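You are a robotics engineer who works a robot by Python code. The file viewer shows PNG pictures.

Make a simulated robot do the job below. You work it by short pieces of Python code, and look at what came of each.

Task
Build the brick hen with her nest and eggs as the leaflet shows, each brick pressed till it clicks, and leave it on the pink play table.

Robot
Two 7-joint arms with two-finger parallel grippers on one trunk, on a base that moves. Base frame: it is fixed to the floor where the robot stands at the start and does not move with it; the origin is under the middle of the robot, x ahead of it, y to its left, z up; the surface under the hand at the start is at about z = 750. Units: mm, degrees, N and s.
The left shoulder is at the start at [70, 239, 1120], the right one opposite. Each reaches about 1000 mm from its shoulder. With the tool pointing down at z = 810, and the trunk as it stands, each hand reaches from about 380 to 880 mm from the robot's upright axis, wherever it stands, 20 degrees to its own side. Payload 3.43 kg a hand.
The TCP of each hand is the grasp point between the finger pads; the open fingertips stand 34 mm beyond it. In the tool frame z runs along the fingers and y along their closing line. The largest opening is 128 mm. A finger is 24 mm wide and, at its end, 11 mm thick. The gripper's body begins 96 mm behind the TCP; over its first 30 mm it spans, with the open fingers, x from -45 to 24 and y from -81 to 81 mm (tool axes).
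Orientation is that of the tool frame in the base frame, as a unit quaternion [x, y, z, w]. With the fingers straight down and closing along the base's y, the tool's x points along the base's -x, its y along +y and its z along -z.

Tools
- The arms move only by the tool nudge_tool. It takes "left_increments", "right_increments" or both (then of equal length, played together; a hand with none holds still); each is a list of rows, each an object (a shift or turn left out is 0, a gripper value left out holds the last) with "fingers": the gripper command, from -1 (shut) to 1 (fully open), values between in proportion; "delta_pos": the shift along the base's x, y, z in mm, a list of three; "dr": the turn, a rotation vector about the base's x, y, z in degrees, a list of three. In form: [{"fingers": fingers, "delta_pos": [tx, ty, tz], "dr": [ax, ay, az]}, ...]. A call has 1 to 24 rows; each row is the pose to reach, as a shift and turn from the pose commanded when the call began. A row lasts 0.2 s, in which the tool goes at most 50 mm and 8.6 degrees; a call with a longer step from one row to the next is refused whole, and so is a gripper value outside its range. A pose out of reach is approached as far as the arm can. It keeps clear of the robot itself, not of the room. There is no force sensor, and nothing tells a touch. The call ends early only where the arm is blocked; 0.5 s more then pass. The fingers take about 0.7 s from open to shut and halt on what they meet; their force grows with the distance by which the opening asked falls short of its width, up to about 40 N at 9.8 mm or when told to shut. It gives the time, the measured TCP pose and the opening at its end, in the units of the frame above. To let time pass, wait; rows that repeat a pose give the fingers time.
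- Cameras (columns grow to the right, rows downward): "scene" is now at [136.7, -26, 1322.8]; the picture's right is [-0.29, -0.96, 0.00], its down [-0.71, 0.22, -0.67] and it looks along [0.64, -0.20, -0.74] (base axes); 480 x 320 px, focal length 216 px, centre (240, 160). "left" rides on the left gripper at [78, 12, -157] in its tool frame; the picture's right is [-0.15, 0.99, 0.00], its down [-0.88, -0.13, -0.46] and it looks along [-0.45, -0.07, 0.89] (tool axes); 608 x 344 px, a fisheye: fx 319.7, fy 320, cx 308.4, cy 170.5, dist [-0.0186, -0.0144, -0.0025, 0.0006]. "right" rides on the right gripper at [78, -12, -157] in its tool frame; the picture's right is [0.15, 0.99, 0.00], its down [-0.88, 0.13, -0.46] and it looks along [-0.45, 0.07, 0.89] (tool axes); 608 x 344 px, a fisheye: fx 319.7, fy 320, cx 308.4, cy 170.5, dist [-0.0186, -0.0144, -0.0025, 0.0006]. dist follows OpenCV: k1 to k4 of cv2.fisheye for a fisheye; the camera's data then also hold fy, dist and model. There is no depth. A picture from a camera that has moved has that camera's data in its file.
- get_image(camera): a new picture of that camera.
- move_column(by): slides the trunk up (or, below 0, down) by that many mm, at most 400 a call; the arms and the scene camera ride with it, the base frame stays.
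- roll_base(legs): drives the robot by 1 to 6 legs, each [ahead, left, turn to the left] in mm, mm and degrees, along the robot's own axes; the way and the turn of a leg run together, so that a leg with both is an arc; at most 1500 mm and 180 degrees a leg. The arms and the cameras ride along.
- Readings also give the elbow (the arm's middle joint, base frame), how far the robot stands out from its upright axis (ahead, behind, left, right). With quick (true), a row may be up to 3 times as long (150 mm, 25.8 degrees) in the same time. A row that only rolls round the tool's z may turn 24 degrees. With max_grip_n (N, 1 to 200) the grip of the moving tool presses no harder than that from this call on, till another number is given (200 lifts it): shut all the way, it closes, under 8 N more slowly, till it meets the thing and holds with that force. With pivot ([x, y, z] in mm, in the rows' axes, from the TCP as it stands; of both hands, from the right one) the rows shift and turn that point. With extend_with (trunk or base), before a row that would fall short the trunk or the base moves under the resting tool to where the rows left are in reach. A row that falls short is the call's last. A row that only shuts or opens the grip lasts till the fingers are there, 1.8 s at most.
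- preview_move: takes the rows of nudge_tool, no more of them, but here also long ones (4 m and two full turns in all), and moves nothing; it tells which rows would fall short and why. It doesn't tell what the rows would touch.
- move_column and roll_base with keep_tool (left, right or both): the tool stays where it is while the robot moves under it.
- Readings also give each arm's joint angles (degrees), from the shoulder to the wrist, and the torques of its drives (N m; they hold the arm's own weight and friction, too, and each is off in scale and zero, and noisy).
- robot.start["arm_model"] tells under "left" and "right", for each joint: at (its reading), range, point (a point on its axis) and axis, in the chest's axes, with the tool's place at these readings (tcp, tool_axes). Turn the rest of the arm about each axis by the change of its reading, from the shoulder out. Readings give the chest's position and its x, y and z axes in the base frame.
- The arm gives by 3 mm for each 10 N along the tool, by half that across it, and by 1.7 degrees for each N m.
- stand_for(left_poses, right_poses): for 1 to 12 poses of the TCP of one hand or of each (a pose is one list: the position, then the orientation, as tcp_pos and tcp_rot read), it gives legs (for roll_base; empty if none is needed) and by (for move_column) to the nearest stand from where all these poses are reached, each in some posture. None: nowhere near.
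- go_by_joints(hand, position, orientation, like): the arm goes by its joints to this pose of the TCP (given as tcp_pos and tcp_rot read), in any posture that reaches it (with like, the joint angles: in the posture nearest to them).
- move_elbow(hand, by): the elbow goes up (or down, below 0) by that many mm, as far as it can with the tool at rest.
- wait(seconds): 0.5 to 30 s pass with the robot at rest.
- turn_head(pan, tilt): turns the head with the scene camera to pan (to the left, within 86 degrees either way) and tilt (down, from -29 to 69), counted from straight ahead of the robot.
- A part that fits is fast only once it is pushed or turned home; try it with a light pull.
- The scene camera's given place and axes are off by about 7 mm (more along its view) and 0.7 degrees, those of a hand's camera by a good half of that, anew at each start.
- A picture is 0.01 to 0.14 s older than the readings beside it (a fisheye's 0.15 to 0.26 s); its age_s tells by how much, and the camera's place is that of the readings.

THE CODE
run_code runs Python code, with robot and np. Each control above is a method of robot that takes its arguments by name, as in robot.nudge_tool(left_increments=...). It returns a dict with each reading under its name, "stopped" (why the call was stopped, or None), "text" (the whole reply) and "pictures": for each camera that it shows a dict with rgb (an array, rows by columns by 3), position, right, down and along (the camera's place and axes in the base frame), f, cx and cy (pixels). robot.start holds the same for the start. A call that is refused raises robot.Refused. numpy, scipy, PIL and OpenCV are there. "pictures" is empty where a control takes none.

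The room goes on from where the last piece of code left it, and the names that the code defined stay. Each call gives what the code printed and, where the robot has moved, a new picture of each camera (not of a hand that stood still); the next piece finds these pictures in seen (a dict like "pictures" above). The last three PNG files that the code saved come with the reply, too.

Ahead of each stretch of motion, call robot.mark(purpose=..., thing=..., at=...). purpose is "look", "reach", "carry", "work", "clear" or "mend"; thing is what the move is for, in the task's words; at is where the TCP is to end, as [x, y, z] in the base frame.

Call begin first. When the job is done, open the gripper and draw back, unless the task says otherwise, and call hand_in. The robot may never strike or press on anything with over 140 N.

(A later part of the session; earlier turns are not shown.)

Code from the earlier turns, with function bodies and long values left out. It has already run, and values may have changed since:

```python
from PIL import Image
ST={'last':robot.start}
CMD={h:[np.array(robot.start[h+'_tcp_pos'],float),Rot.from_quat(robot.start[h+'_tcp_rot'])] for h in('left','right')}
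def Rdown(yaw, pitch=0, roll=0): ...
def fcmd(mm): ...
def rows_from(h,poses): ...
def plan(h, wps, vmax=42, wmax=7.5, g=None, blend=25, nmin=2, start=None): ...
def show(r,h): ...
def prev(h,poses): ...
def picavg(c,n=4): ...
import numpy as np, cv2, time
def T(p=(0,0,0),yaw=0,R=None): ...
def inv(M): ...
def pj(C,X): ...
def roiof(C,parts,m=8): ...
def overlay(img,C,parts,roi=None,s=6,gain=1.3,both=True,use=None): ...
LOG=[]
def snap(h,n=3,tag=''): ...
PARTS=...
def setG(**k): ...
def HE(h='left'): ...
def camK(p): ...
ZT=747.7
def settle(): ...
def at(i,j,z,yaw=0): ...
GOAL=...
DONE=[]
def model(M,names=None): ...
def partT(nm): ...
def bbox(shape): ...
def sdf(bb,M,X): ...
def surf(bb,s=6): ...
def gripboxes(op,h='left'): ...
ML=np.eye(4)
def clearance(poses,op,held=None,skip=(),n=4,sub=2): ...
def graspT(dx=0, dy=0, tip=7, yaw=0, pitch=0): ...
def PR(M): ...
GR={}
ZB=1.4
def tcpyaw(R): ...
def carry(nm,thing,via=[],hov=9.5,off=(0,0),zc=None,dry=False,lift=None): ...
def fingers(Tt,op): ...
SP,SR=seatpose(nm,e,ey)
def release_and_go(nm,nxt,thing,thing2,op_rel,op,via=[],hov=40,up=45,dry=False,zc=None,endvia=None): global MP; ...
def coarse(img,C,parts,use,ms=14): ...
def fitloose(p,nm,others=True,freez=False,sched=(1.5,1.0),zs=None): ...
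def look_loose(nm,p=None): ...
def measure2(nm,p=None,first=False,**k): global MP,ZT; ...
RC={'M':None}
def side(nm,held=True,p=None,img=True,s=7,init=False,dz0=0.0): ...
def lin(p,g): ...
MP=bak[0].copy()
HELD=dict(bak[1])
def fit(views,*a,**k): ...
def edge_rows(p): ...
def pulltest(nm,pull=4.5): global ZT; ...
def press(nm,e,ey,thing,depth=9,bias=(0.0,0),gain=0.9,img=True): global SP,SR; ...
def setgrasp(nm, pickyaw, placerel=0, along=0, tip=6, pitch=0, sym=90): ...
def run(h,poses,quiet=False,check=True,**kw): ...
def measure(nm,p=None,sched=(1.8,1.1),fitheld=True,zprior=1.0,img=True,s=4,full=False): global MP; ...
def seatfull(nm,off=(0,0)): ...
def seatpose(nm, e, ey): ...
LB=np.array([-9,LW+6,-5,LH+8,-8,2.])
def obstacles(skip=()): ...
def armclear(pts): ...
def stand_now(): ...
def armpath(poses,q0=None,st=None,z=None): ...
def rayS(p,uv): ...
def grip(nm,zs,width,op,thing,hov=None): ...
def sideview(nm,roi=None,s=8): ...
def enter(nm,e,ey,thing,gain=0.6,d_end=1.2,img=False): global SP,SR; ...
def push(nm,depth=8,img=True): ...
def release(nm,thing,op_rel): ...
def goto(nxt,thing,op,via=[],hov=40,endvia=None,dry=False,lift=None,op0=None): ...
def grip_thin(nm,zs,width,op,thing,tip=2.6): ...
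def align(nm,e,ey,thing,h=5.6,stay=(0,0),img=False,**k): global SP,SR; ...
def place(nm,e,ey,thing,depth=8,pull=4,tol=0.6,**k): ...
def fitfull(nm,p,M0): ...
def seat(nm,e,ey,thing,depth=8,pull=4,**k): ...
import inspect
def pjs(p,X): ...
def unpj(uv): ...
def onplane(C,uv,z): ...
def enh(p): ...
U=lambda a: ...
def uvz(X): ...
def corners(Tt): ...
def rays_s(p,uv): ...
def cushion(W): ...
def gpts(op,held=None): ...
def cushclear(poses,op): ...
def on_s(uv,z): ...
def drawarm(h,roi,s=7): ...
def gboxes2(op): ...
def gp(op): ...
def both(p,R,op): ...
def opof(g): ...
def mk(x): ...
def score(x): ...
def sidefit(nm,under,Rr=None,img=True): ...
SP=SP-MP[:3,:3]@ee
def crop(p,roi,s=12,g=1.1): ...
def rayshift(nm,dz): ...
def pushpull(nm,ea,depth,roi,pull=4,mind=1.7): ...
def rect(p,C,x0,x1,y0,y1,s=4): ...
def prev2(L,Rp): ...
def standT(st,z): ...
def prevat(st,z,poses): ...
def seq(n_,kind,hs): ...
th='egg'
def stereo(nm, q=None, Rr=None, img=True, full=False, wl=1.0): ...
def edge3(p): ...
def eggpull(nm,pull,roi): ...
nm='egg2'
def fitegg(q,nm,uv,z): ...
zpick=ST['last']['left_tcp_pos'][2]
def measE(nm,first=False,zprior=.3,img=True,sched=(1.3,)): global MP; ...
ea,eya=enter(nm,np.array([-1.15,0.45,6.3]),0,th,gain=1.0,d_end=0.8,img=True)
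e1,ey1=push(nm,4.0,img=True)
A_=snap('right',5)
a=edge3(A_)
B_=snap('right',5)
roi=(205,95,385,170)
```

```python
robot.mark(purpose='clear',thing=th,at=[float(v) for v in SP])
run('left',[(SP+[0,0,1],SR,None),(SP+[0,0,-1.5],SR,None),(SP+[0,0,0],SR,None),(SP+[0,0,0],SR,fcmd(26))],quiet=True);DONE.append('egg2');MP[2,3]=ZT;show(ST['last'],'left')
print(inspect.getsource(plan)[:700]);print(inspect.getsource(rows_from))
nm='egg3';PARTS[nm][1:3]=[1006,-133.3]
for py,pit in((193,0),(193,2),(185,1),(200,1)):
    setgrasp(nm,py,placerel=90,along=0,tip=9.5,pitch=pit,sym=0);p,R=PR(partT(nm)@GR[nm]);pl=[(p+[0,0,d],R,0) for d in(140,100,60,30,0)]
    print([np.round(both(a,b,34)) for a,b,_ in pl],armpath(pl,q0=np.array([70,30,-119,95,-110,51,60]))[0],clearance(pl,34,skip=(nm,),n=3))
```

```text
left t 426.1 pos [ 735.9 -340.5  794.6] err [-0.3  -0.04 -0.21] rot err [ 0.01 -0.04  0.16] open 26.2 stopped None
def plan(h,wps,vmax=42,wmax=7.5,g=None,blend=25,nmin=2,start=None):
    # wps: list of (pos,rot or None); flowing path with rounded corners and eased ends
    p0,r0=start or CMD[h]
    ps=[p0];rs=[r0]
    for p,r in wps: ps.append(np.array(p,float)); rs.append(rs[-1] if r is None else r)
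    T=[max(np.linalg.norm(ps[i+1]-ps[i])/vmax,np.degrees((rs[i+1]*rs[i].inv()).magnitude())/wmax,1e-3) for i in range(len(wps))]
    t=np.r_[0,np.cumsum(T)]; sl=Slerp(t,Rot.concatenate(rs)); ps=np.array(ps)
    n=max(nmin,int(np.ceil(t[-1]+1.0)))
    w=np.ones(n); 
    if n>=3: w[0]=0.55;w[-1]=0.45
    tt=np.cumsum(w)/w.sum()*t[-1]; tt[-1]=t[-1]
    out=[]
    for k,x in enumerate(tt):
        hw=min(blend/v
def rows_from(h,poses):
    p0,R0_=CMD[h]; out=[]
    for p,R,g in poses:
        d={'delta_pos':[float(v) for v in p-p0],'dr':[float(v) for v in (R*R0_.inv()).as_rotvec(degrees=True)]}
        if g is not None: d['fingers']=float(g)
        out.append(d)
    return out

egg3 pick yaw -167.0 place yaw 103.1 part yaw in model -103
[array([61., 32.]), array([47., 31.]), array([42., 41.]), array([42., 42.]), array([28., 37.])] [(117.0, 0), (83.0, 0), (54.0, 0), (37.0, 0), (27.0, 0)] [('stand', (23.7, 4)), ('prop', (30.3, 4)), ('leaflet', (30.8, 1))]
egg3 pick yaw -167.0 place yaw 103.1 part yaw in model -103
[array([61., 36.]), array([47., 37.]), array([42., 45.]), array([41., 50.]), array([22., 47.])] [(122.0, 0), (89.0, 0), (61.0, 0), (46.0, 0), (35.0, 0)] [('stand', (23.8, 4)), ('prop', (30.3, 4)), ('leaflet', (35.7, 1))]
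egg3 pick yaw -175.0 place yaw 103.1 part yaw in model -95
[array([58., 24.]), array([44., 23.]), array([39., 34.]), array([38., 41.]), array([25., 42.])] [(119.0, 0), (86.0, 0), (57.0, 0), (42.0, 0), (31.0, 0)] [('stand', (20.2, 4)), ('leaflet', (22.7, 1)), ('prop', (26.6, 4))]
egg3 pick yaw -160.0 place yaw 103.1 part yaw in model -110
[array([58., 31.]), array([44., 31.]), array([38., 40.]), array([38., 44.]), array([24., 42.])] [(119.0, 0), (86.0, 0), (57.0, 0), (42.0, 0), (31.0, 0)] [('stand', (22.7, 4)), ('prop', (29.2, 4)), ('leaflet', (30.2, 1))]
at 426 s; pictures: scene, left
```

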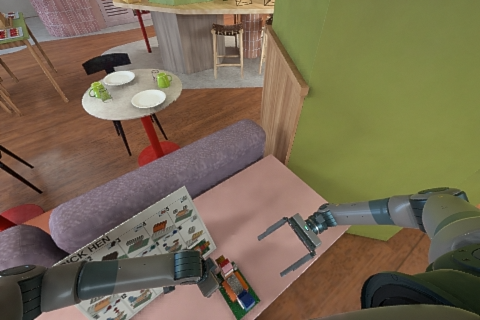

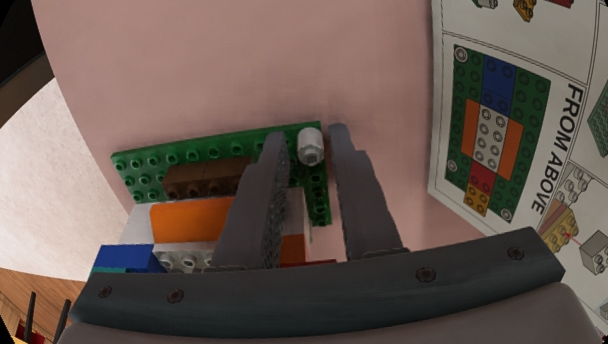

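```python
setgrasp(nm,195,placerel=90,along=0,tip=9.5,pitch=0,sym=0);p,R=PR(partT(nm)@GR[nm])
p0,R0_=CMD['left'];A=MP[:3,:3]
first=[(p0+A@[0,3,9],R0_,None),(p0+A@[0,10,30],R0_,None),(p0+A@[0,24,64],Rdown(-74,8),None),(p0+A@[0,42,102],Rdown(-70,2),None),(p0+A@[2,58,143],Rdown(-63,0),fcmd(34))]
rest=plan('left',[((775,-240,1060),Rdown(-5)),((860,-200,1115),Rdown(60)),((975,-150,1112),Rdown(145)),((1010,-133,1030),Rdown(195)),(p+[2,0,90],R),(p+[0,0,42],R)],wmax=19,vmax=44,g=fcmd(34),blend=30,start=first[-1][:2])
pl=first+rest
for (a,b,g),c in zip(pl,armpath(pl)[0]): print(a.round(),round(tcpyaw(b)),np.round(both(a,b,34)),c,clearance([(a,b,g)],26 if g is None else 34,n=2))
prev('left',pl[:24]);print(len(pl))
```

```text
egg3 pick yaw -165.0 place yaw 103.1 part yaw in model -105
[ 736. -338.  804.] -77 [289.  50.] (65.0, 0) [('Megg2', (3.4, 0)), ('Mplate', (10.7, 0))]
[ 734. -331.  825.] -77 [293.  59.] (68.0, 0) [('Megg2', (14.4, 0)), ('MslopeB', (17.4, 0))]
[ 731. -317.  859.] -74 [304.  76.] (75.0, 0) [('MslopeB', (29.1, 0)), ('Morange', (36.7, 0))]
[ 727. -300.  897.] -70 [314.  93.] (89.0, 0) [('MwC', (56.5, 0)), ('Mred22', (56.5, 0))]
[ 725. -284.  938.] -63 [327. 110.] (108.0, 0) [('Mrslope', (70.9, 0)), ('Mred22', (76.3, 0))]
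[ 733. -276.  958.] -53 [327. 111.] (120.0, 0) [('Mrslope', (78.0, 0)), ('Mred22', (87.4, 0))]
[ 748. -263.  995.] -36 [328. 114.] (146.0, 0) [('Mrslope', (104.8, 0)), ('leaflet', (113.9, 0))]
[ 764. -250. 1032.] -18 [329. 119.] (174.0, 0) [('leaflet', (119.4, 0)), ('prop', (124.5, 0))]
[ 782. -237. 1062.] -1 [330. 121.] (199.0, 0) [('leaflet', (121.1, 0)), ('prop', (133.4, 0))]
[ 805. -226. 1079.] 18 [321. 113.] (217.0, 0) [('leaflet', (113.0, 0)), ('prop', (136.3, 0))]
[ 828. -215. 1094.] 36 [302.  91.] (234.0, 0) [('leaflet', (90.9, 0)), ('prop', (137.5, 0))]
[ 852. -204. 1109.] 54 [287.  72.] (249.0, 0) [('leaflet', (72.4, 0)), ('prop', (147.1, 0))]
[ 876. -193. 1114.] 72 [270.  60.] (258.0, 0) [('leaflet', (60.3, 0)), ('prop', (152.8, 0))]
[ 901. -182. 1114.] 90 [251.  55.] (262.0, 0) [('leaflet', (55.1, 0)), ('prop', (152.2, 0))]
[ 925. -172. 1113.] 108 [234.  57.] (266.0, 0) [('leaflet', (56.9, 0)), ('prop', (151.6, 0))]
[ 950. -161. 1113.] 127 [217.  54.] (268.0, 0) [('leaflet', (53.9, 0)), ('prop', (151.7, 0))]
[ 972. -151. 1106.] 145 [200.  52.] (266.0, 0) [('leaflet', (52.2, 0)), ('prop', (150.2, 0))]
[ 988. -144. 1083.] 163 [174.  44.] (251.0, 0) [('leaflet', (44.0, 0)), ('prop', (135.3, 0))]
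[1000. -138. 1053.] -179 [145.  54.] (226.0, 0) [('leaflet', (53.8, 0)), ('prop', (122.1, 0))]
[1009. -134. 1019.] -165 [115.  69.] (197.0, 0) [('leaflet', (69.3, 0)), ('prop', (112.3, 0))]
[1009. -133.  978.] -165 [85. 66.] (160.0, 0) [('leaflet', (65.6, 0)), ('prop', (96.8, 0))]
[1009. -133.  936.] -165 [60. 38.] (123.0, 0) [('leaflet', (38.2, 0)), ('prop', (79.6, 0))]
[1008. -133.  894.] -165 [45. 36.] (87.0, 0) [('leaflet', (35.7, 0)), ('prop', (62.6, 0))]
[1007. -133.  852.] -165 [40. 44.] (55.0, 0) [('leaflet', (37.6, 0)), ('prop', (45.8, 0))]
[1006. -133.  833.] -165 [41. 43.] (42.0, 0) [('egg3', (28.7, 0)), ('leaflet', (37.0, 0))]
left hand would fall short: row 15, 16, 17, 18, 19, 20, 21, 22, 23, 24 (row 15: joint 7 at its end (1 is at the shoulder); short by 13.0 mm and 171.0 degrees; another posture of the arm reaches the last pose; with extend_with the robot looks for a place from which the rows are in reach)
25
at 426 s; pictures: scene
```

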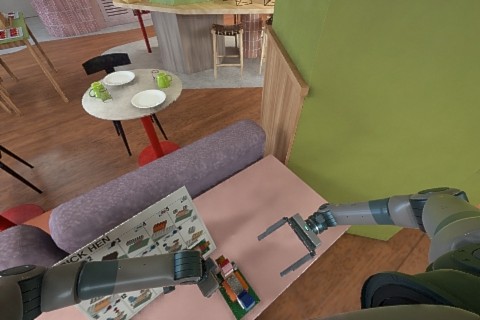

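```python
def rows_from(h,poses):
    p0,R0_=CMD[h]; out=[];pv=np.zeros(3)
    for p,R,g in poses:
        v=(R*R0_.inv()).as_rotvec(degrees=True);a=np.linalg.norm(v)
        if a>90:
            w=v*(a-360)/a
            if np.linalg.norm(w-pv)<np.linalg.norm(v-pv): v=w
        pv=v
        d={'delta_pos':[float(x) for x in p-p0],'dr':[float(x) for x in v]}
        if g is not None: d['fingers']=float(g)
        out.append(d)
    return out
robot.mark(purpose='clear',thing=th,at=[float(v) for v in first[-1][0]])
t=robot.preview_move(left_increments=rows_from('left',pl[:24]))['text'];print(t)
if 'every row' in t:
    run('left',pl[:5],quiet=True)
    robot.mark(purpose='reach',thing=th,at=[float(v) for v in p])
    try:
        r=run('left',pl[5:]);settle();show(ST['last'],'left');print(ST['last']['left_joint angles'],ST['last']['left_elbow'])
    except robot.Refused as ex: print('refused',ex)
```

```text
left hand would fall short: row 20, 21, 22, 23, 24 (row 20: joint 7 at its end (1 is at the shoulder); short by 11.0 mm and 103.0 degrees; another posture of the arm reaches the last pose; with extend_with the robot looks for a place from which the rows are in reach)
at 426 s; pictures: scene
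```

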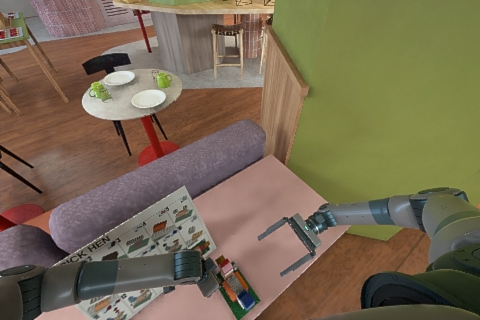

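```python
robot.mark(purpose='clear',thing=th,at=[float(v) for v in pl[9][0]])
try:
    run('left',pl[:10]);print(ST['last']['left_joint angles'])
    t=robot.preview_move(left_increments=rows_from('left',pl[10:]))['text'];print(t)
except robot.Refused as ex: print('refused',ex)
```

```text
refused row 6 steps farther than a row can; nothing moved
at 426 s; pictures: scene
```

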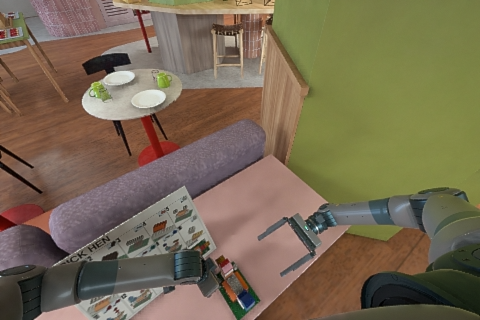

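```python
rest=plan('left',[((775,-240,1060),Rdown(-5)),((860,-200,1115),Rdown(60)),((975,-150,1112),Rdown(135)),((1012,-133,1010),Rdown(195)),(p+[2,0,90],R),(p+[0,0,42],R)],wmax=8.3,vmax=42,g=fcmd(34),blend=30,start=first[-1][:2])
pl=first+rest;c=np.array([both(a,b,34) for a,b,g in pl]);print(len(pl),c.min(0),c[-14:].round().T,min(armpath(pl)[0]))
print(max(np.degrees((pl[i+1][1]*pl[i][1].inv()).magnitude()) for i in range(len(pl)-1)),max(np.linalg.norm(pl[i+1][0]-pl[i][0]) for i in range(len(pl)-1)))
assert c[5:].min()>25
robot.mark(purpose='clear',thing=th,at=[float(v) for v in pl[4][0]])
run('left',pl[:5],quiet=True)
robot.mark(purpose='reach',thing=th,at=[float(v) for v in p])
run('left',pl[5:24]);print(ST['last']['left_joint angles'])
t=robot.preview_move(left_increments=rows_from('left',pl[24:]))['text'];print(t)
if 'every row' in t:
    run('left',pl[24:]);settle();show(ST['last'],'left');print(ST['last']['left_joint angles'],ST['last']['left_elbow'])
```

```text
42 [40.14 35.86] [[208. 199. 185. 172. 158. 146. 133. 121. 106.  81.  58.  44.  40.  41.]
 [ 55.  54.  47.  40.  39.  45.  53.  62.  69.  64.  38.  36.  44.  43.]] (42.0, 0)
8.137767186185972 44.056781543821266
left t 432.0 pos [ 903.5 -180.7 1114.3] err [0.63 0.66 0.42] rot err [ 0.24 -0.09  0.1 ] open 34.7 stopped None
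[67.9, 41.4, -73.8, 123.6, -103.5, 100.0, -5.7]
every row is in reach
left t 436.3 pos [1004.7 -131.5  833.5] err [-1.3  1.8  0.3] rot err [0.08 0.24 0.06] open 34.7 stopped None
left t 436.8 pos [1004.7 -131.5  833.6] err [-1.3  1.8  0.4] rot err [0.08 0.24 0.06] open 34.7 stopped None
[45.2, 34.5, -71.5, 82.8, -124.9, 77.0, 69.0] [786.7, 112.4, 1166.6]
at 437 s; pictures: scene, left
```

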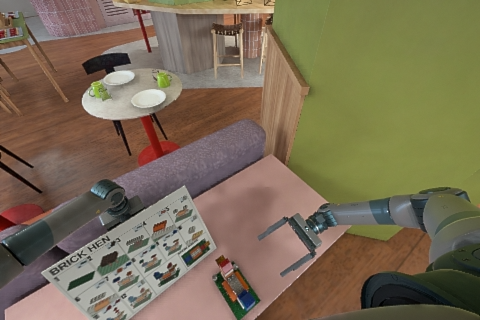

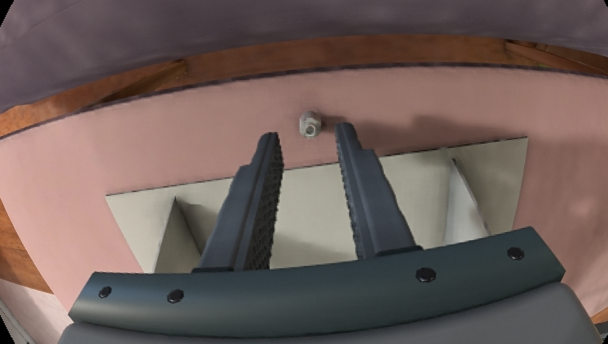

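```python
qa=np.array(ST['last']['left_joint angles']);pls=[(p+[0,0,d],R,0) for d in(42,20,0)]
out,qq,pts=armpath(pls);print(out,qq.round(),np.array(pts)[3].round())
def fclear(el,wr): return round(float((sdf(LB,ML,np.linspace(el,wr,60))).min()-38),1)
el=np.array(ST['last']['left_elbow']);wr=np.array(ST['last']['left_tcp_pos'])+[0,0,236]
print('real gap now',fclear(el,wr),'after descent if the elbow sinks too',fclear(el-[0,0,35],wr-[0,0,42]),fclear(el-[0,0,50],wr-[0,0,42]))
q=snap('left',5,'egg3 hover');zt=ZT-(q['T'][2,3]-q['cmd'][2,3]-ZB);x=fitegg(q,nm,(311,129.5),zt);print(zt)
S=picavg('scene',3);Image.fromarray(cv2.resize(S['rgb'][160:300,0:220],None,fx=5,fy=5,interpolation=cv2.INTER_CUBIC)).save('a.png')
```

```text
[(35.0, 0), (19.0, 0), (5.0, 0)] [  43.   31.  -72.   74. -126.   72.   66.] [ 786.   94. 1148.]
real gap now 46.8 after descent if the elbow sinks too 13.8 9.4
[1006.75 -135.05  772.4 ] [1006.3  -133.84] [0.18 0.17] 0.528006089920003
748.6999999999999
at 437 s; pictures: o.png, a.png
```

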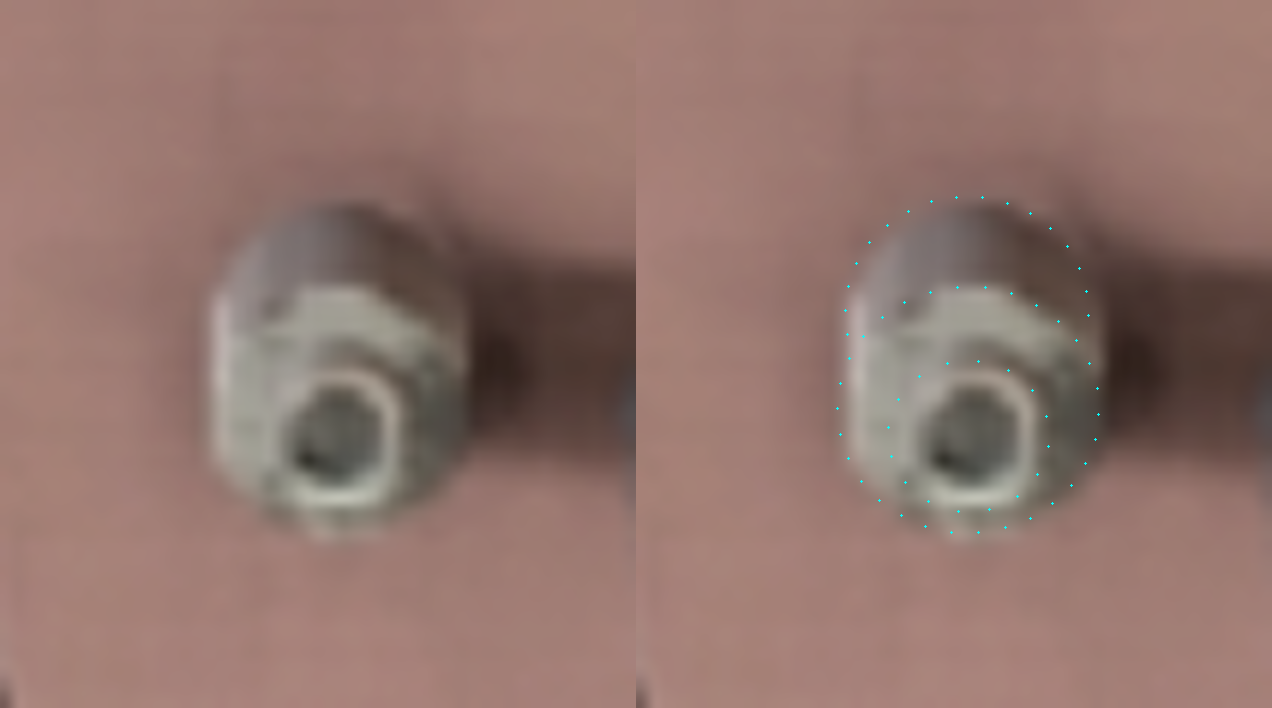

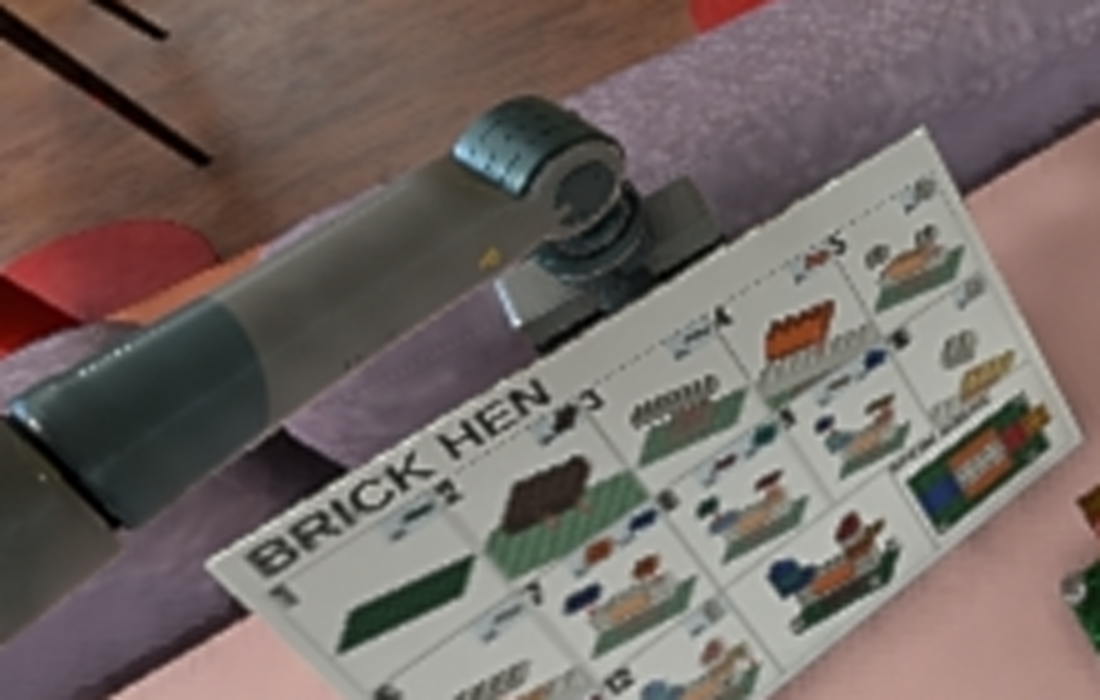

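```python
r=robot.move_elbow(hand='left',by=130);ST['last']=r;print(r['stopped'],r['left_elbow'],r['left_joint angles']);settle();show(ST['last'],'left')
el=np.array(ST['last']['left_elbow']);wr=np.array(ST['last']['left_tcp_pos'])+[0,0,236]
print('real gap now',fclear(el,wr),'after descent',fclear(el-[0,0,35],wr-[0,0,42]),fclear(el-[0,0,70],wr-[0,0,42]))
q=snap('left',5,'egg3 hover');zt=ZT-(q['T'][2,3]-q['cmd'][2,3]-ZB);x=fitegg(q,nm,(311,129.5),zt);print(zt)
```

```text
None [869.2, 91.4, 1290.9] [72.2, 32.3, -119.2, 82.5, -103.4, 50.4, 81.9]
left t 439.2 pos [1004.9 -131.5  833.8] err [-1.1  1.8  0.6] rot err [0.08 0.24 0.06] open 34.7 stopped None
real gap now 55.0 after descent 39.4 38.5
[1006.68 -135.06  772.2 ] [1005.67 -134.23] [0.14 0.18] 0.5236822023352672
748.5
at 439 s; pictures: scene, o.png
```

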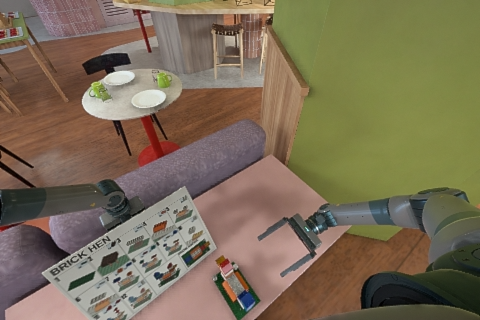

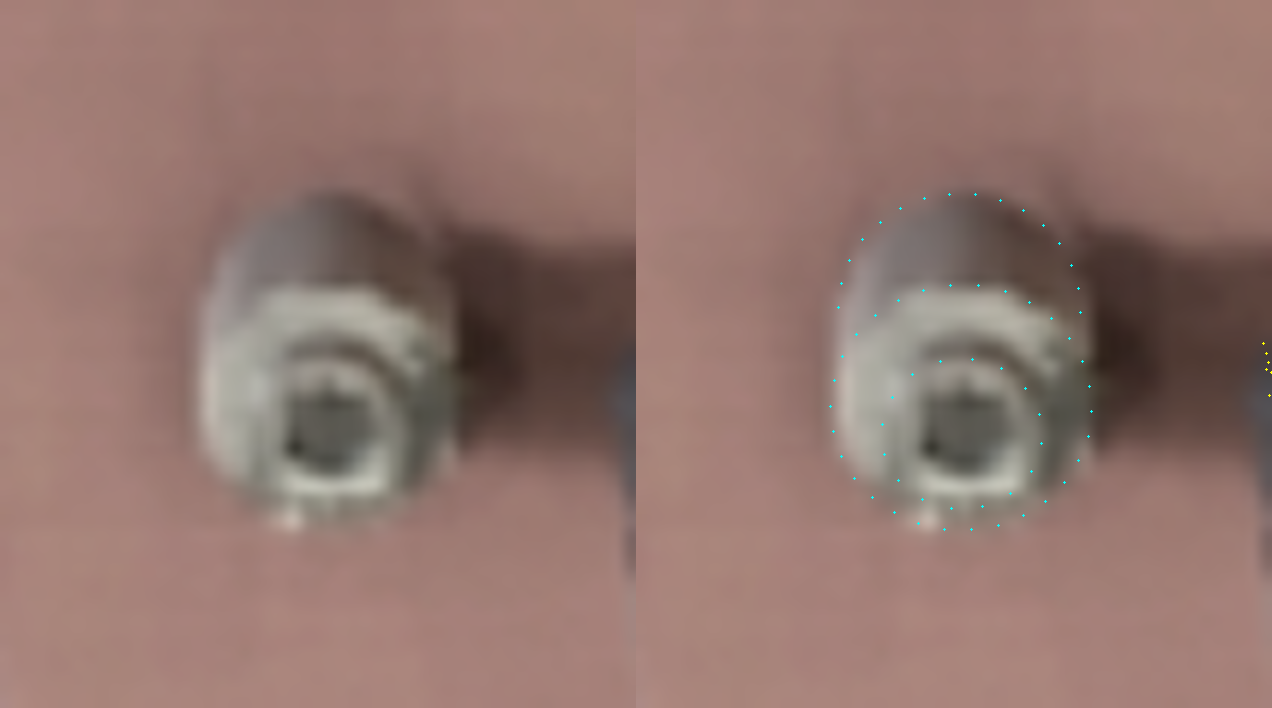

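```python
PARTS[nm][1:3]=list(x);zs=747.9;M=partT(nm);M[2,3]=zs;p,R=PR(M@GR[nm]);c=both(p,R,34);print(c);assert min(c)>20
r=grip(nm,zs,16,34,th);settle();show(ST['last'],'left');zpick=ST['last']['left_tcp_pos'][2];print(ST['last']['left_elbow'])
q=snap('left',4,'egg3 held');zt=ZT-(q['T'][2,3]-q['cmd'][2,3]-ZB)
uv=pj(camK(q),np.array([[x[0],x[1],zt+23.7]]))[0];x=fitegg(q,nm,uv,zt)
H=inv(q['cmd'])@T([x[0],x[1],zt],0);print('egg in tool',H[:3,3],'wanted',inv(GR[nm])[:3,3],zpick);HELD[nm]=inv(GR[nm]).copy();HELD[nm][:3,3]=H[:3,3]
```

```text
(27.97152329122207, 36.8778431952294)
left t 441.4 pos [1007.1 -132.5  791.3] err [ 1.43  1.73 -0.1 ] rot err [ 0.01 -0.11  0.06] open 14.1 stopped None
left t 441.9 pos [1007.1 -132.6  791.3] err [ 1.43  1.63 -0.1 ] rot err [ 0.01 -0.11  0.06] open 14.1 stopped None
[868.5, 72.0, 1263.9]
[1005.67 -134.23  772.9 ] [1006.58 -133.75] [0.22 0.3 ] 0.1923776453021121
egg in tool [ 1.   -0.23 42.2 ] wanted [ 0.  -0.  43.5] 791.3
at 442 s; pictures: scene, left, o.png
```

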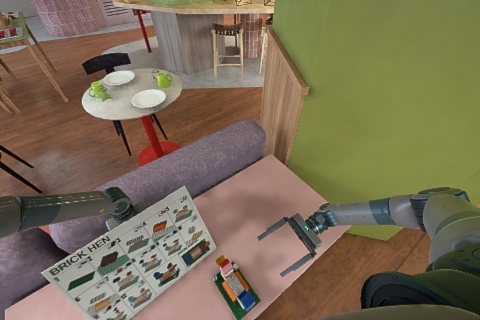

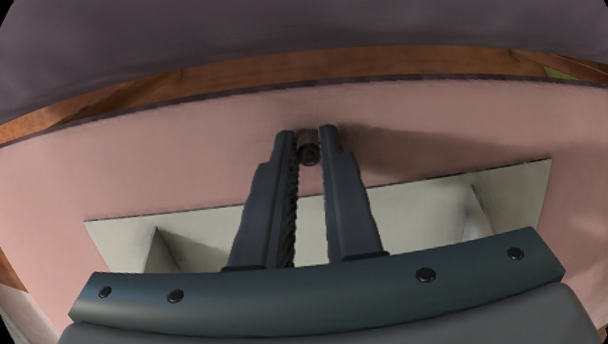

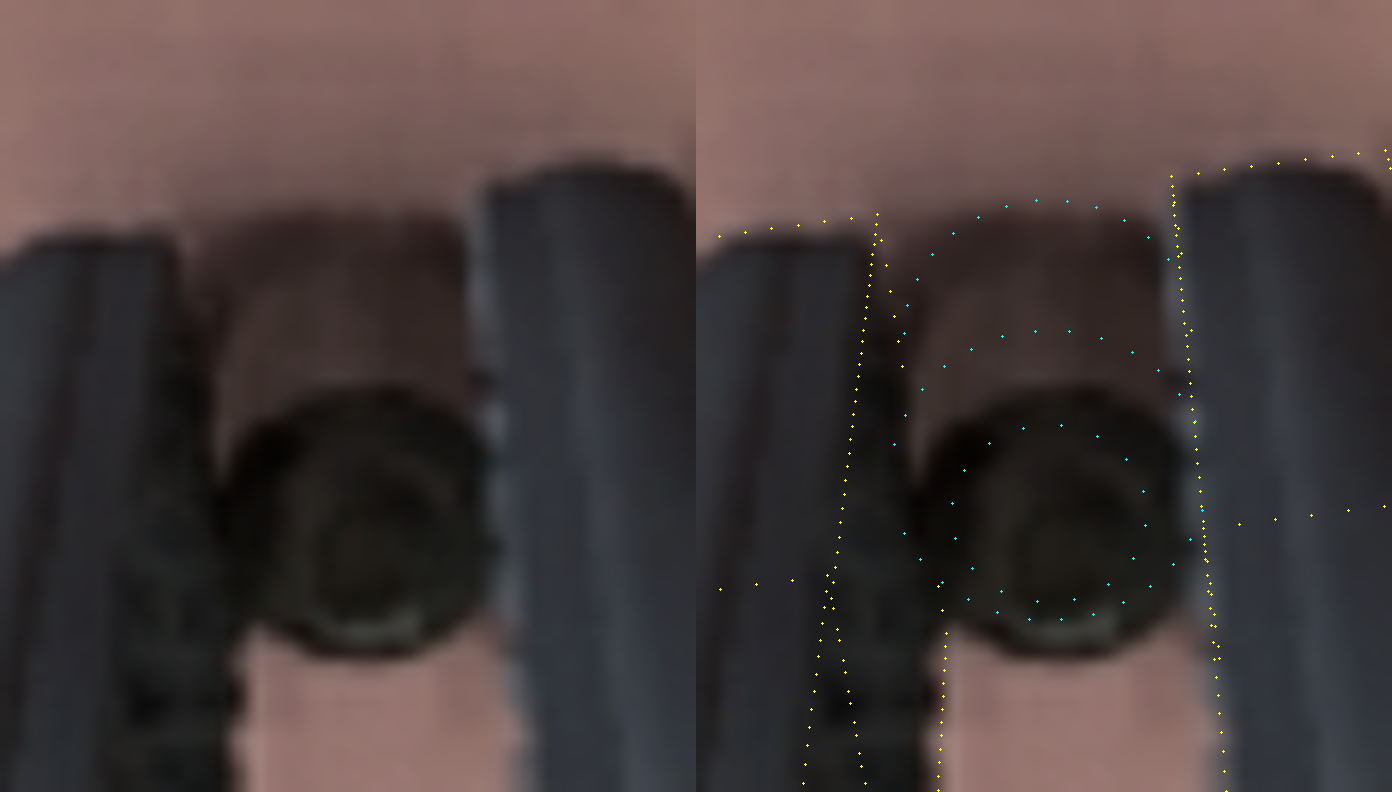

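```python
HELD[nm][:3,3]=[-1.3,-0.2,42.4];p0=CMD['left'][0];A=MP[:3,:3]
pt,Rt=PR(MP@GOAL[nm]@GR[nm])
via=[((1011,-133,1005),Rdown(193)),((975,-160,1115),Rdown(165)),((830,-270,1112),Rdown(135)),(pt+A@[0,-14,175],Rt)]
kw=dict(via=via,hov=12,off=(0,-7),zc=860,lift=p0+[2,0,90])
pl=carry(nm,th,dry=True,**kw)
for (a,b,g),c in zip(pl,armpath(pl)[0]): print(a.round(),round(tcpyaw(b)),np.round(both(a,b,15)),c,clearance([(a,b,g)],15,held=(PARTS[nm][0],HELD[nm]),skip=(nm,),n=2))
prev('left',pl[:24]);prev('left',pl[1::2]+[(pt-[0,0,6],Rt,None)])
```

```text
28 rows; clear [('Mplate', (17.5, 24)), ('Mblue', (18.1, 24)), ('Mteal', (18.1, 23)), ('Mbslope', (18.1, 23))]
[1006. -134.  814.] -165 [41. 43.] (35.0, 0) [('prop', (31.3, 0)), ('stand', (31.6, 0))]
[1007. -134.  855.] -165 [40. 42.] (57.0, 0) [('leaflet', (37.9, 0)), ('prop', (46.0, 0))]
[1008. -134.  896.] -165 [46. 35.] (89.0, 0) [('leaflet', (35.5, 0)), ('prop', (61.5, 0))]
[1009. -134.  938.] -166 [61. 38.] (124.0, 0) [('leaflet', (37.8, 0)), ('prop', (78.0, 0))]
[1010. -133.  978.] -167 [85. 65.] (161.0, 0) [('leaflet', (64.8, 0)), ('prop', (94.5, 0))]
[1007. -136. 1014.] -170 [113.  64.] (192.0, 0) [('leaflet', (64.5, 0)), ('prop', (104.5, 0))]
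[ 998. -143. 1044.] -177 [141.  53.] (217.0, 0) [('leaflet', (53.4, 0)), ('prop', (112.4, 0))]
[ 989. -150. 1073.] 176 [170.  45.] (242.0, 0) [('leaflet', (44.8, 0)), ('prop', (126.4, 0))]
[ 978. -158. 1100.] 168 [198.  53.] (266.0, 0) [('leaflet', (50.1, 0)), ('prop', (143.3, 0))]
[ 956. -174. 1113.] 161 [222.  55.] (276.0, 0) [('leaflet', (49.0, 0)), ('prop', (147.5, 0))]
[ 924. -199. 1114.] 154 [245.  55.] (275.0, 0) [('leaflet', (46.8, 0)), ('prop', (143.8, 0))]
[ 891. -223. 1113.] 148 [269.  60.] (278.0, 0) [('leaflet', (58.8, 0)), ('prop', (143.2, 0))]
[ 859. -248. 1113.] 141 [296.  83.] (285.0, 0) [('leaflet', (82.7, 0)), ('prop', (144.9, 0))]
[ 828. -273. 1107.] 134 [320. 110.] (290.0, 0) [('leaflet', (110.1, 0)), ('prop', (150.6, 0))]
[ 800. -299. 1092.] 130 [338. 133.] (291.0, 0) [('leaflet', (132.6, 0)), ('prop', (155.4, 0))]
[ 773. -324. 1074.] 126 [357. 153.] (291.0, 0) [('Mrslope', (147.7, 0)), ('leaflet', (152.9, 0))]
[ 746. -350. 1056.] 122 [377. 173.] (289.0, 0) [('Mrslope', (121.9, 0)), ('Mred22', (141.0, 0))]
[ 719. -376. 1039.] 118 [400. 194.] (284.0, 0) [('Mrslope', (103.3, 0)), ('Mred22', (122.5, 0))]
[ 692. -401. 1021.] 114 [424. 214.] (279.0, 0) [('Mrslope', (86.0, 0)), ('Mred22', (105.1, 0))]
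[ 665. -427. 1003.] 110 [443. 235.] (272.0, 0) [('Mrslope', (78.6, 0)), ('Mbslope', (90.3, 0))]
[ 638. -452.  985.] 106 [462. 255.] (259.0, 0) [('Mbslope', (70.3, 0)), ('Mrslope', (86.2, 0))]
[ 621. -467.  959.] 103 [469. 260.] (242.0, 0) [('Mbslope', (48.6, 0)), ('Mteal', (66.0, 0))]
[ 617. -468.  920.] 103 [458. 245.] (219.0, 0) [('Mbslope', (24.2, 0)), ('Mteal', (33.3, 0))]
[ 617. -465.  879.] 103 [446. 225.] (196.0, 0) [('Mteal', (20.5, 0)), ('Mbslope', (20.5, 0))]
[ 617. -464.  838.] 103 [436. 211.] (175.0, 0) [('Mteal', (18.1, 0)), ('Mbslope', (18.1, 0))]
[ 617. -464.  820.] 103 [432. 203.] (167.0, 0) [('Mblue', (18.1, 0)), ('Mteal', (18.1, 0))]
[ 617. -464.  813.] 103 [431. 199.] (165.0, 0) [('Mplate', (11.6, 0)), ('Mblue', (18.1, 0))]
[ 617. -464.  810.] 103 [431. 198.] (163.0, 0) [('Mplate', (8.6, 0)), ('MslopeA', (17.9, 0))]
every row is in reach
every row is in reach
at 442 s; pictures: scene
```

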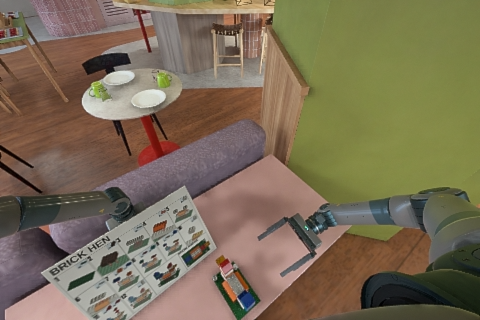

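```python
r=carry(nm,th,**kw);show(ST['last'],'left');print(ST['last']['left_joint angles'])
e,ey=measE(nm,first=True,zprior=.3)
print('height by the reading',ST['last']['left_tcp_pos'][2]-(zpick+6.2))
es,Hs=stereo(nm,full=True)
```

```text
28 rows; clear [('Mplate', (17.5, 24)), ('Mblue', (18.1, 24)), ('Mteal', (18.1, 23)), ('Mbslope', (18.1, 23))]
left t 448.5 pos [ 616.2 -462.3  810.4] err [-0.37  1.79  0.8 ] rot err [ 0.    0.   -0.17] open 14.1 stopped None
left t 449.0 pos [ 616.1 -462.3  810.4] err [-0.47  1.79  0.8 ] rot err [ 0.    0.   -0.17] open 14.1 stopped None
[54.8, -10.0, -123.8, 97.4, -129.9, 72.7, 55.0]
coarse [0.12 2.83] 0.66263747215271
model moved [ 0.41 -0.15 -0.22 -0.24] expl 0.65 at [ 676.63 -399.24  747.28] 12.84
held moved [ 0.78 -0.01 -0.05  0.   -0.  ] sd [0.14 0.11 0.29 0.01 0.01] expl 0.80; in tool [-2.08 -0.21 42.45]
ERROR along,across,height [-0.77 -7.79 13.47] yaw 0.24 lean [ 0. -0.]
height by the reading 12.899999999999977
right cam shift [-0.87 -3.15  0.93 -0.25  0.32  0.03] expl 0.20 | egg shift [ 0.19  1.02 -2.6 ] [0.1  0.14 0.25] [np.float64(0.8), np.float64(0.67)] -> ERROR [-0.58 -6.78 10.88]
at 449 s; pictures: scene, left, o.png, o2.png
```

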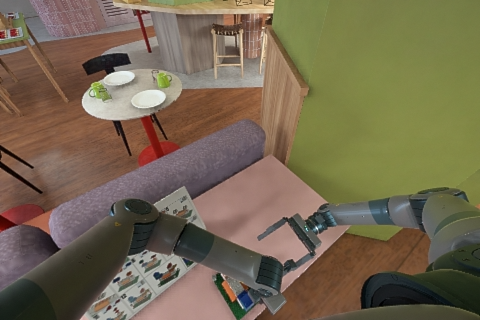

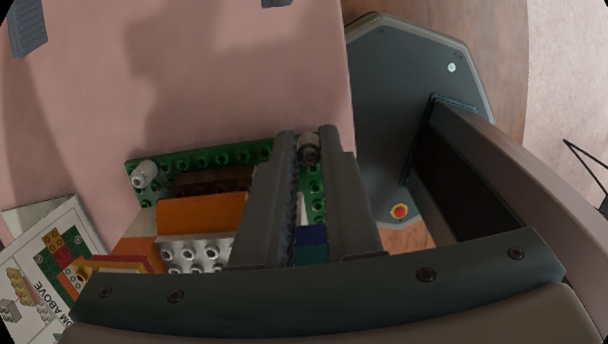

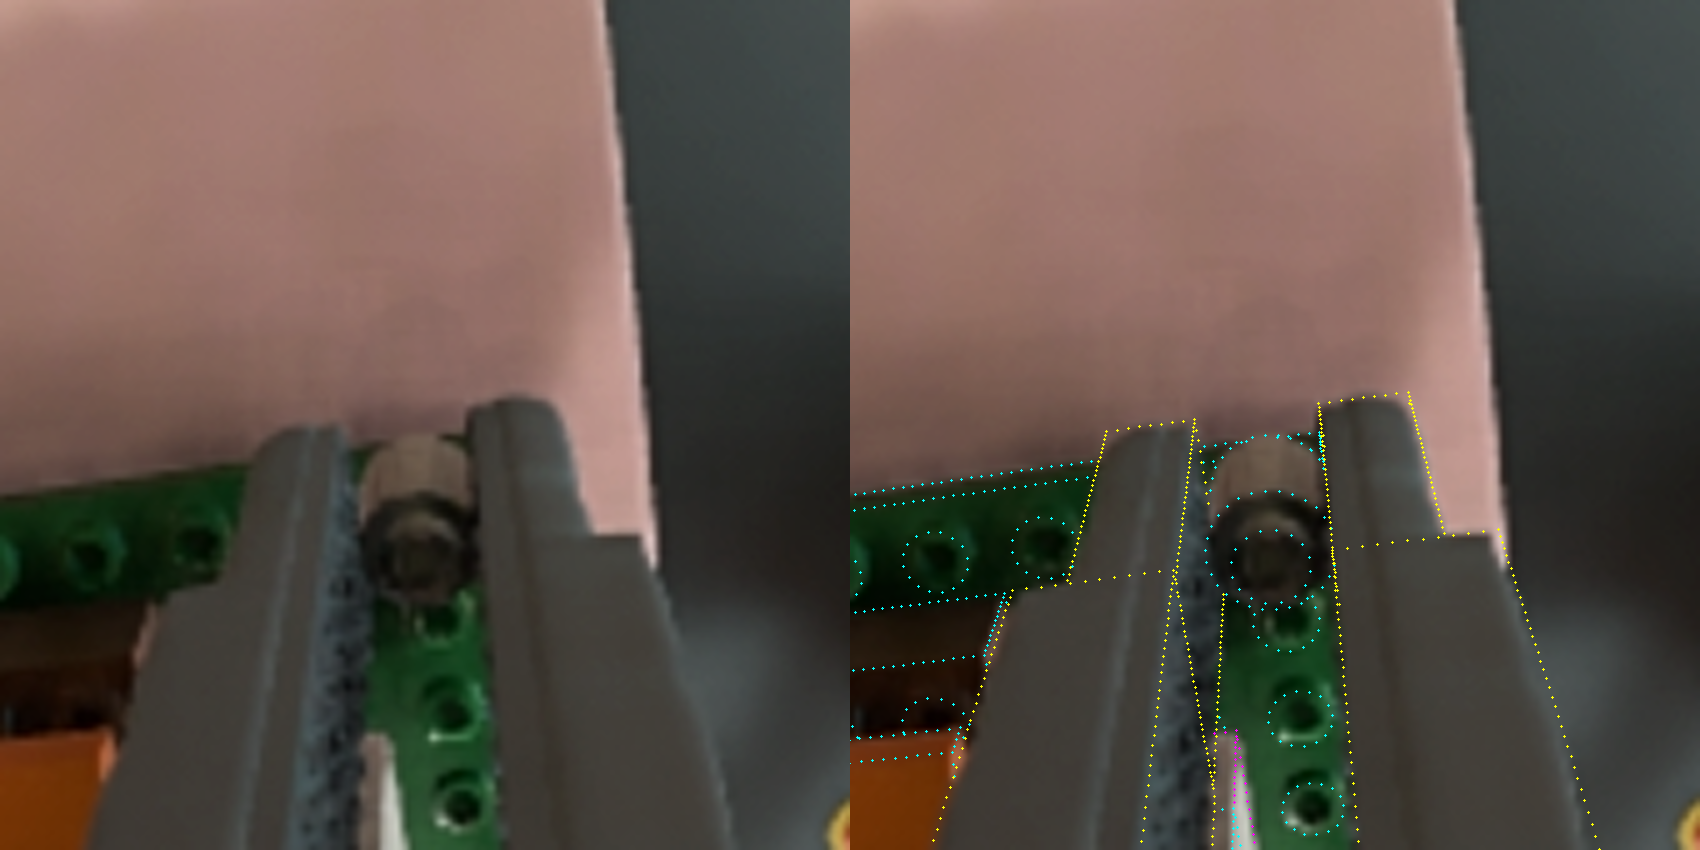

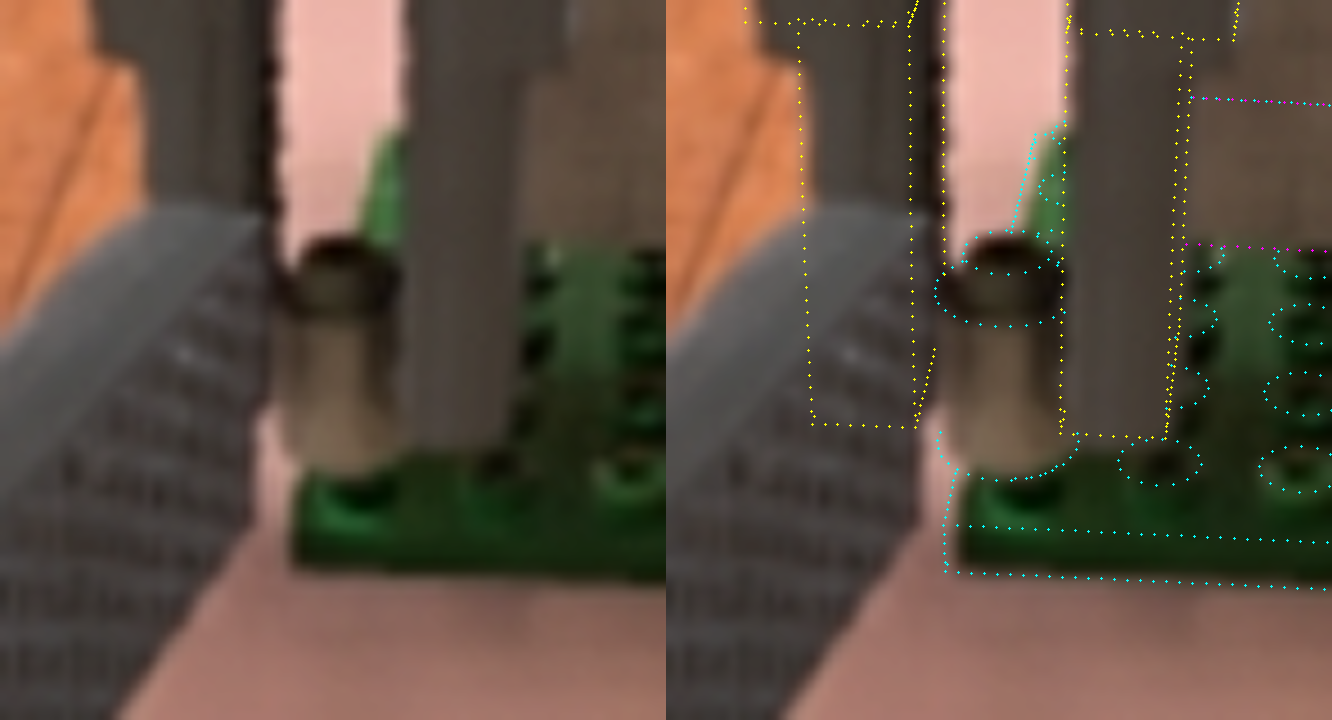

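```python
rayshift(nm,-1.2);e,ey=measE(nm,zprior=.1,img=False)
e,ey=align(nm,e,0,th,h=6.2,img=True);print('height by the reading',ST['last']['left_tcp_pos'][2]-(zpick+6.2))
def stereo_local(nm,rad=34):
    q=LOG[max(i for i,l in enumerate(LOG) if l['h']=='left')];Rr=snap('right',8)
    names=[n for n in DONE if n!=nm];n=len(names)+1;sh=PARTS[nm][0];Tt=q['cmd'];op=q['op']+1.2
    Mh=Tt@HELD[nm];g=GOAL[nm][:3,3];piv=MP@T(g);C0=RC['C'];fg=fingers(Tt,op)
    c=pj(C0,piv[None,:3,3])[0];yy,xx=np.mgrid[:344,:608];mask=(np.hypot(xx-c[0],yy-c[1])<rad)&(xx>c[0]-10.5)
    cam=lambda x:T(-MP[:3,:3]@np.array([x[0],0,x[1]]))@C0
    x,sd,i1=fit([dict(img=Rr['rgb'],scene=lambda x:(cam(x),model(MP,names)+[(('box',-9,9,-9,9,-1,25),Mh)]+fg),use=[0],fm=2,mask=mask)],np.zeros(2),[.3,.3],iters=6,sched=(1.2,1))
    Cr=cam(x);mv=lambda y:T(MP[:3,:3]@y)@Mh
    Vl=dict(img=q['rgb'],scene=lambda y:(camK(q),model(MP,names)+[(sh,mv(y))]+fg),use=[n],fm=1)
    Vr=dict(img=Rr['rgb'],scene=lambda y:(Cr,model(MP,names)+[(sh,mv(y))]+fg),use=[n],fm=1,mask=mask)
    y,sd2,i2=fit([Vl,Vr],np.zeros(3),[.25,.25,.25],iters=6,sched=(1.0,),prior=[2,2,2])
    e=(inv(MP)@mv(y))[:3,3]-g;print('local shift',x,sd,'expl %.2f'%i1[0]['expl'],'egg shift',y,sd2,'-> ERROR',e)
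    C_,parts=Vr['scene'](y);Image.fromarray(overlay(Rr['rgb'],C_,parts,s=12,roi=roiof(C_,[parts[n]],20),gain=1.6)).save('o2.png');return e
es=stereo_local(nm)
```

```text
model moved [ 0.   -0.   -0.18 -0.03] expl 0.65 at [ 676.63 -399.24  747.32] 12.81
held moved [-0.01 -0.01 -0.    0.   -0.  ] sd [0.08 0.11 0.1  0.01 0.01] expl 0.80; in tool [-2.56 -0.28 43.65]
ERROR along,across,height [-0.67 -7.35 12.22] yaw 0.26 lean [ 0. -0.]
left t 450.6 pos [ 615.9 -454.5  803.4] err [ 0.31  2.27 -0.18] rot err [0.  0.  0.1] open 14.1 stopped None
model moved [-0.1   0.06  0.02 -0.24] expl 0.65 at [ 676.53 -399.21  748.49] 12.57
held moved [-0.02 -0.03 -0.    0.    0.  ] sd [0.1  0.1  0.2  0.01 0.01] expl 0.85; in tool [-2.54 -0.31 43.66]
ERROR along,across,height [ 0.3  -0.38  5.02] yaw 0.24 lean [-0.  0.]
height by the reading 5.899999999999977
local shift [ 1.26 -1.6 ] [0.22 0.11] expl 0.82 egg shift [ 0.06  0.2  -0.51] [0.09 0.12 0.23] -> ERROR [ 0.36 -0.18  4.52]
at 451 s; pictures: scene, left, o.png, o2.png
```

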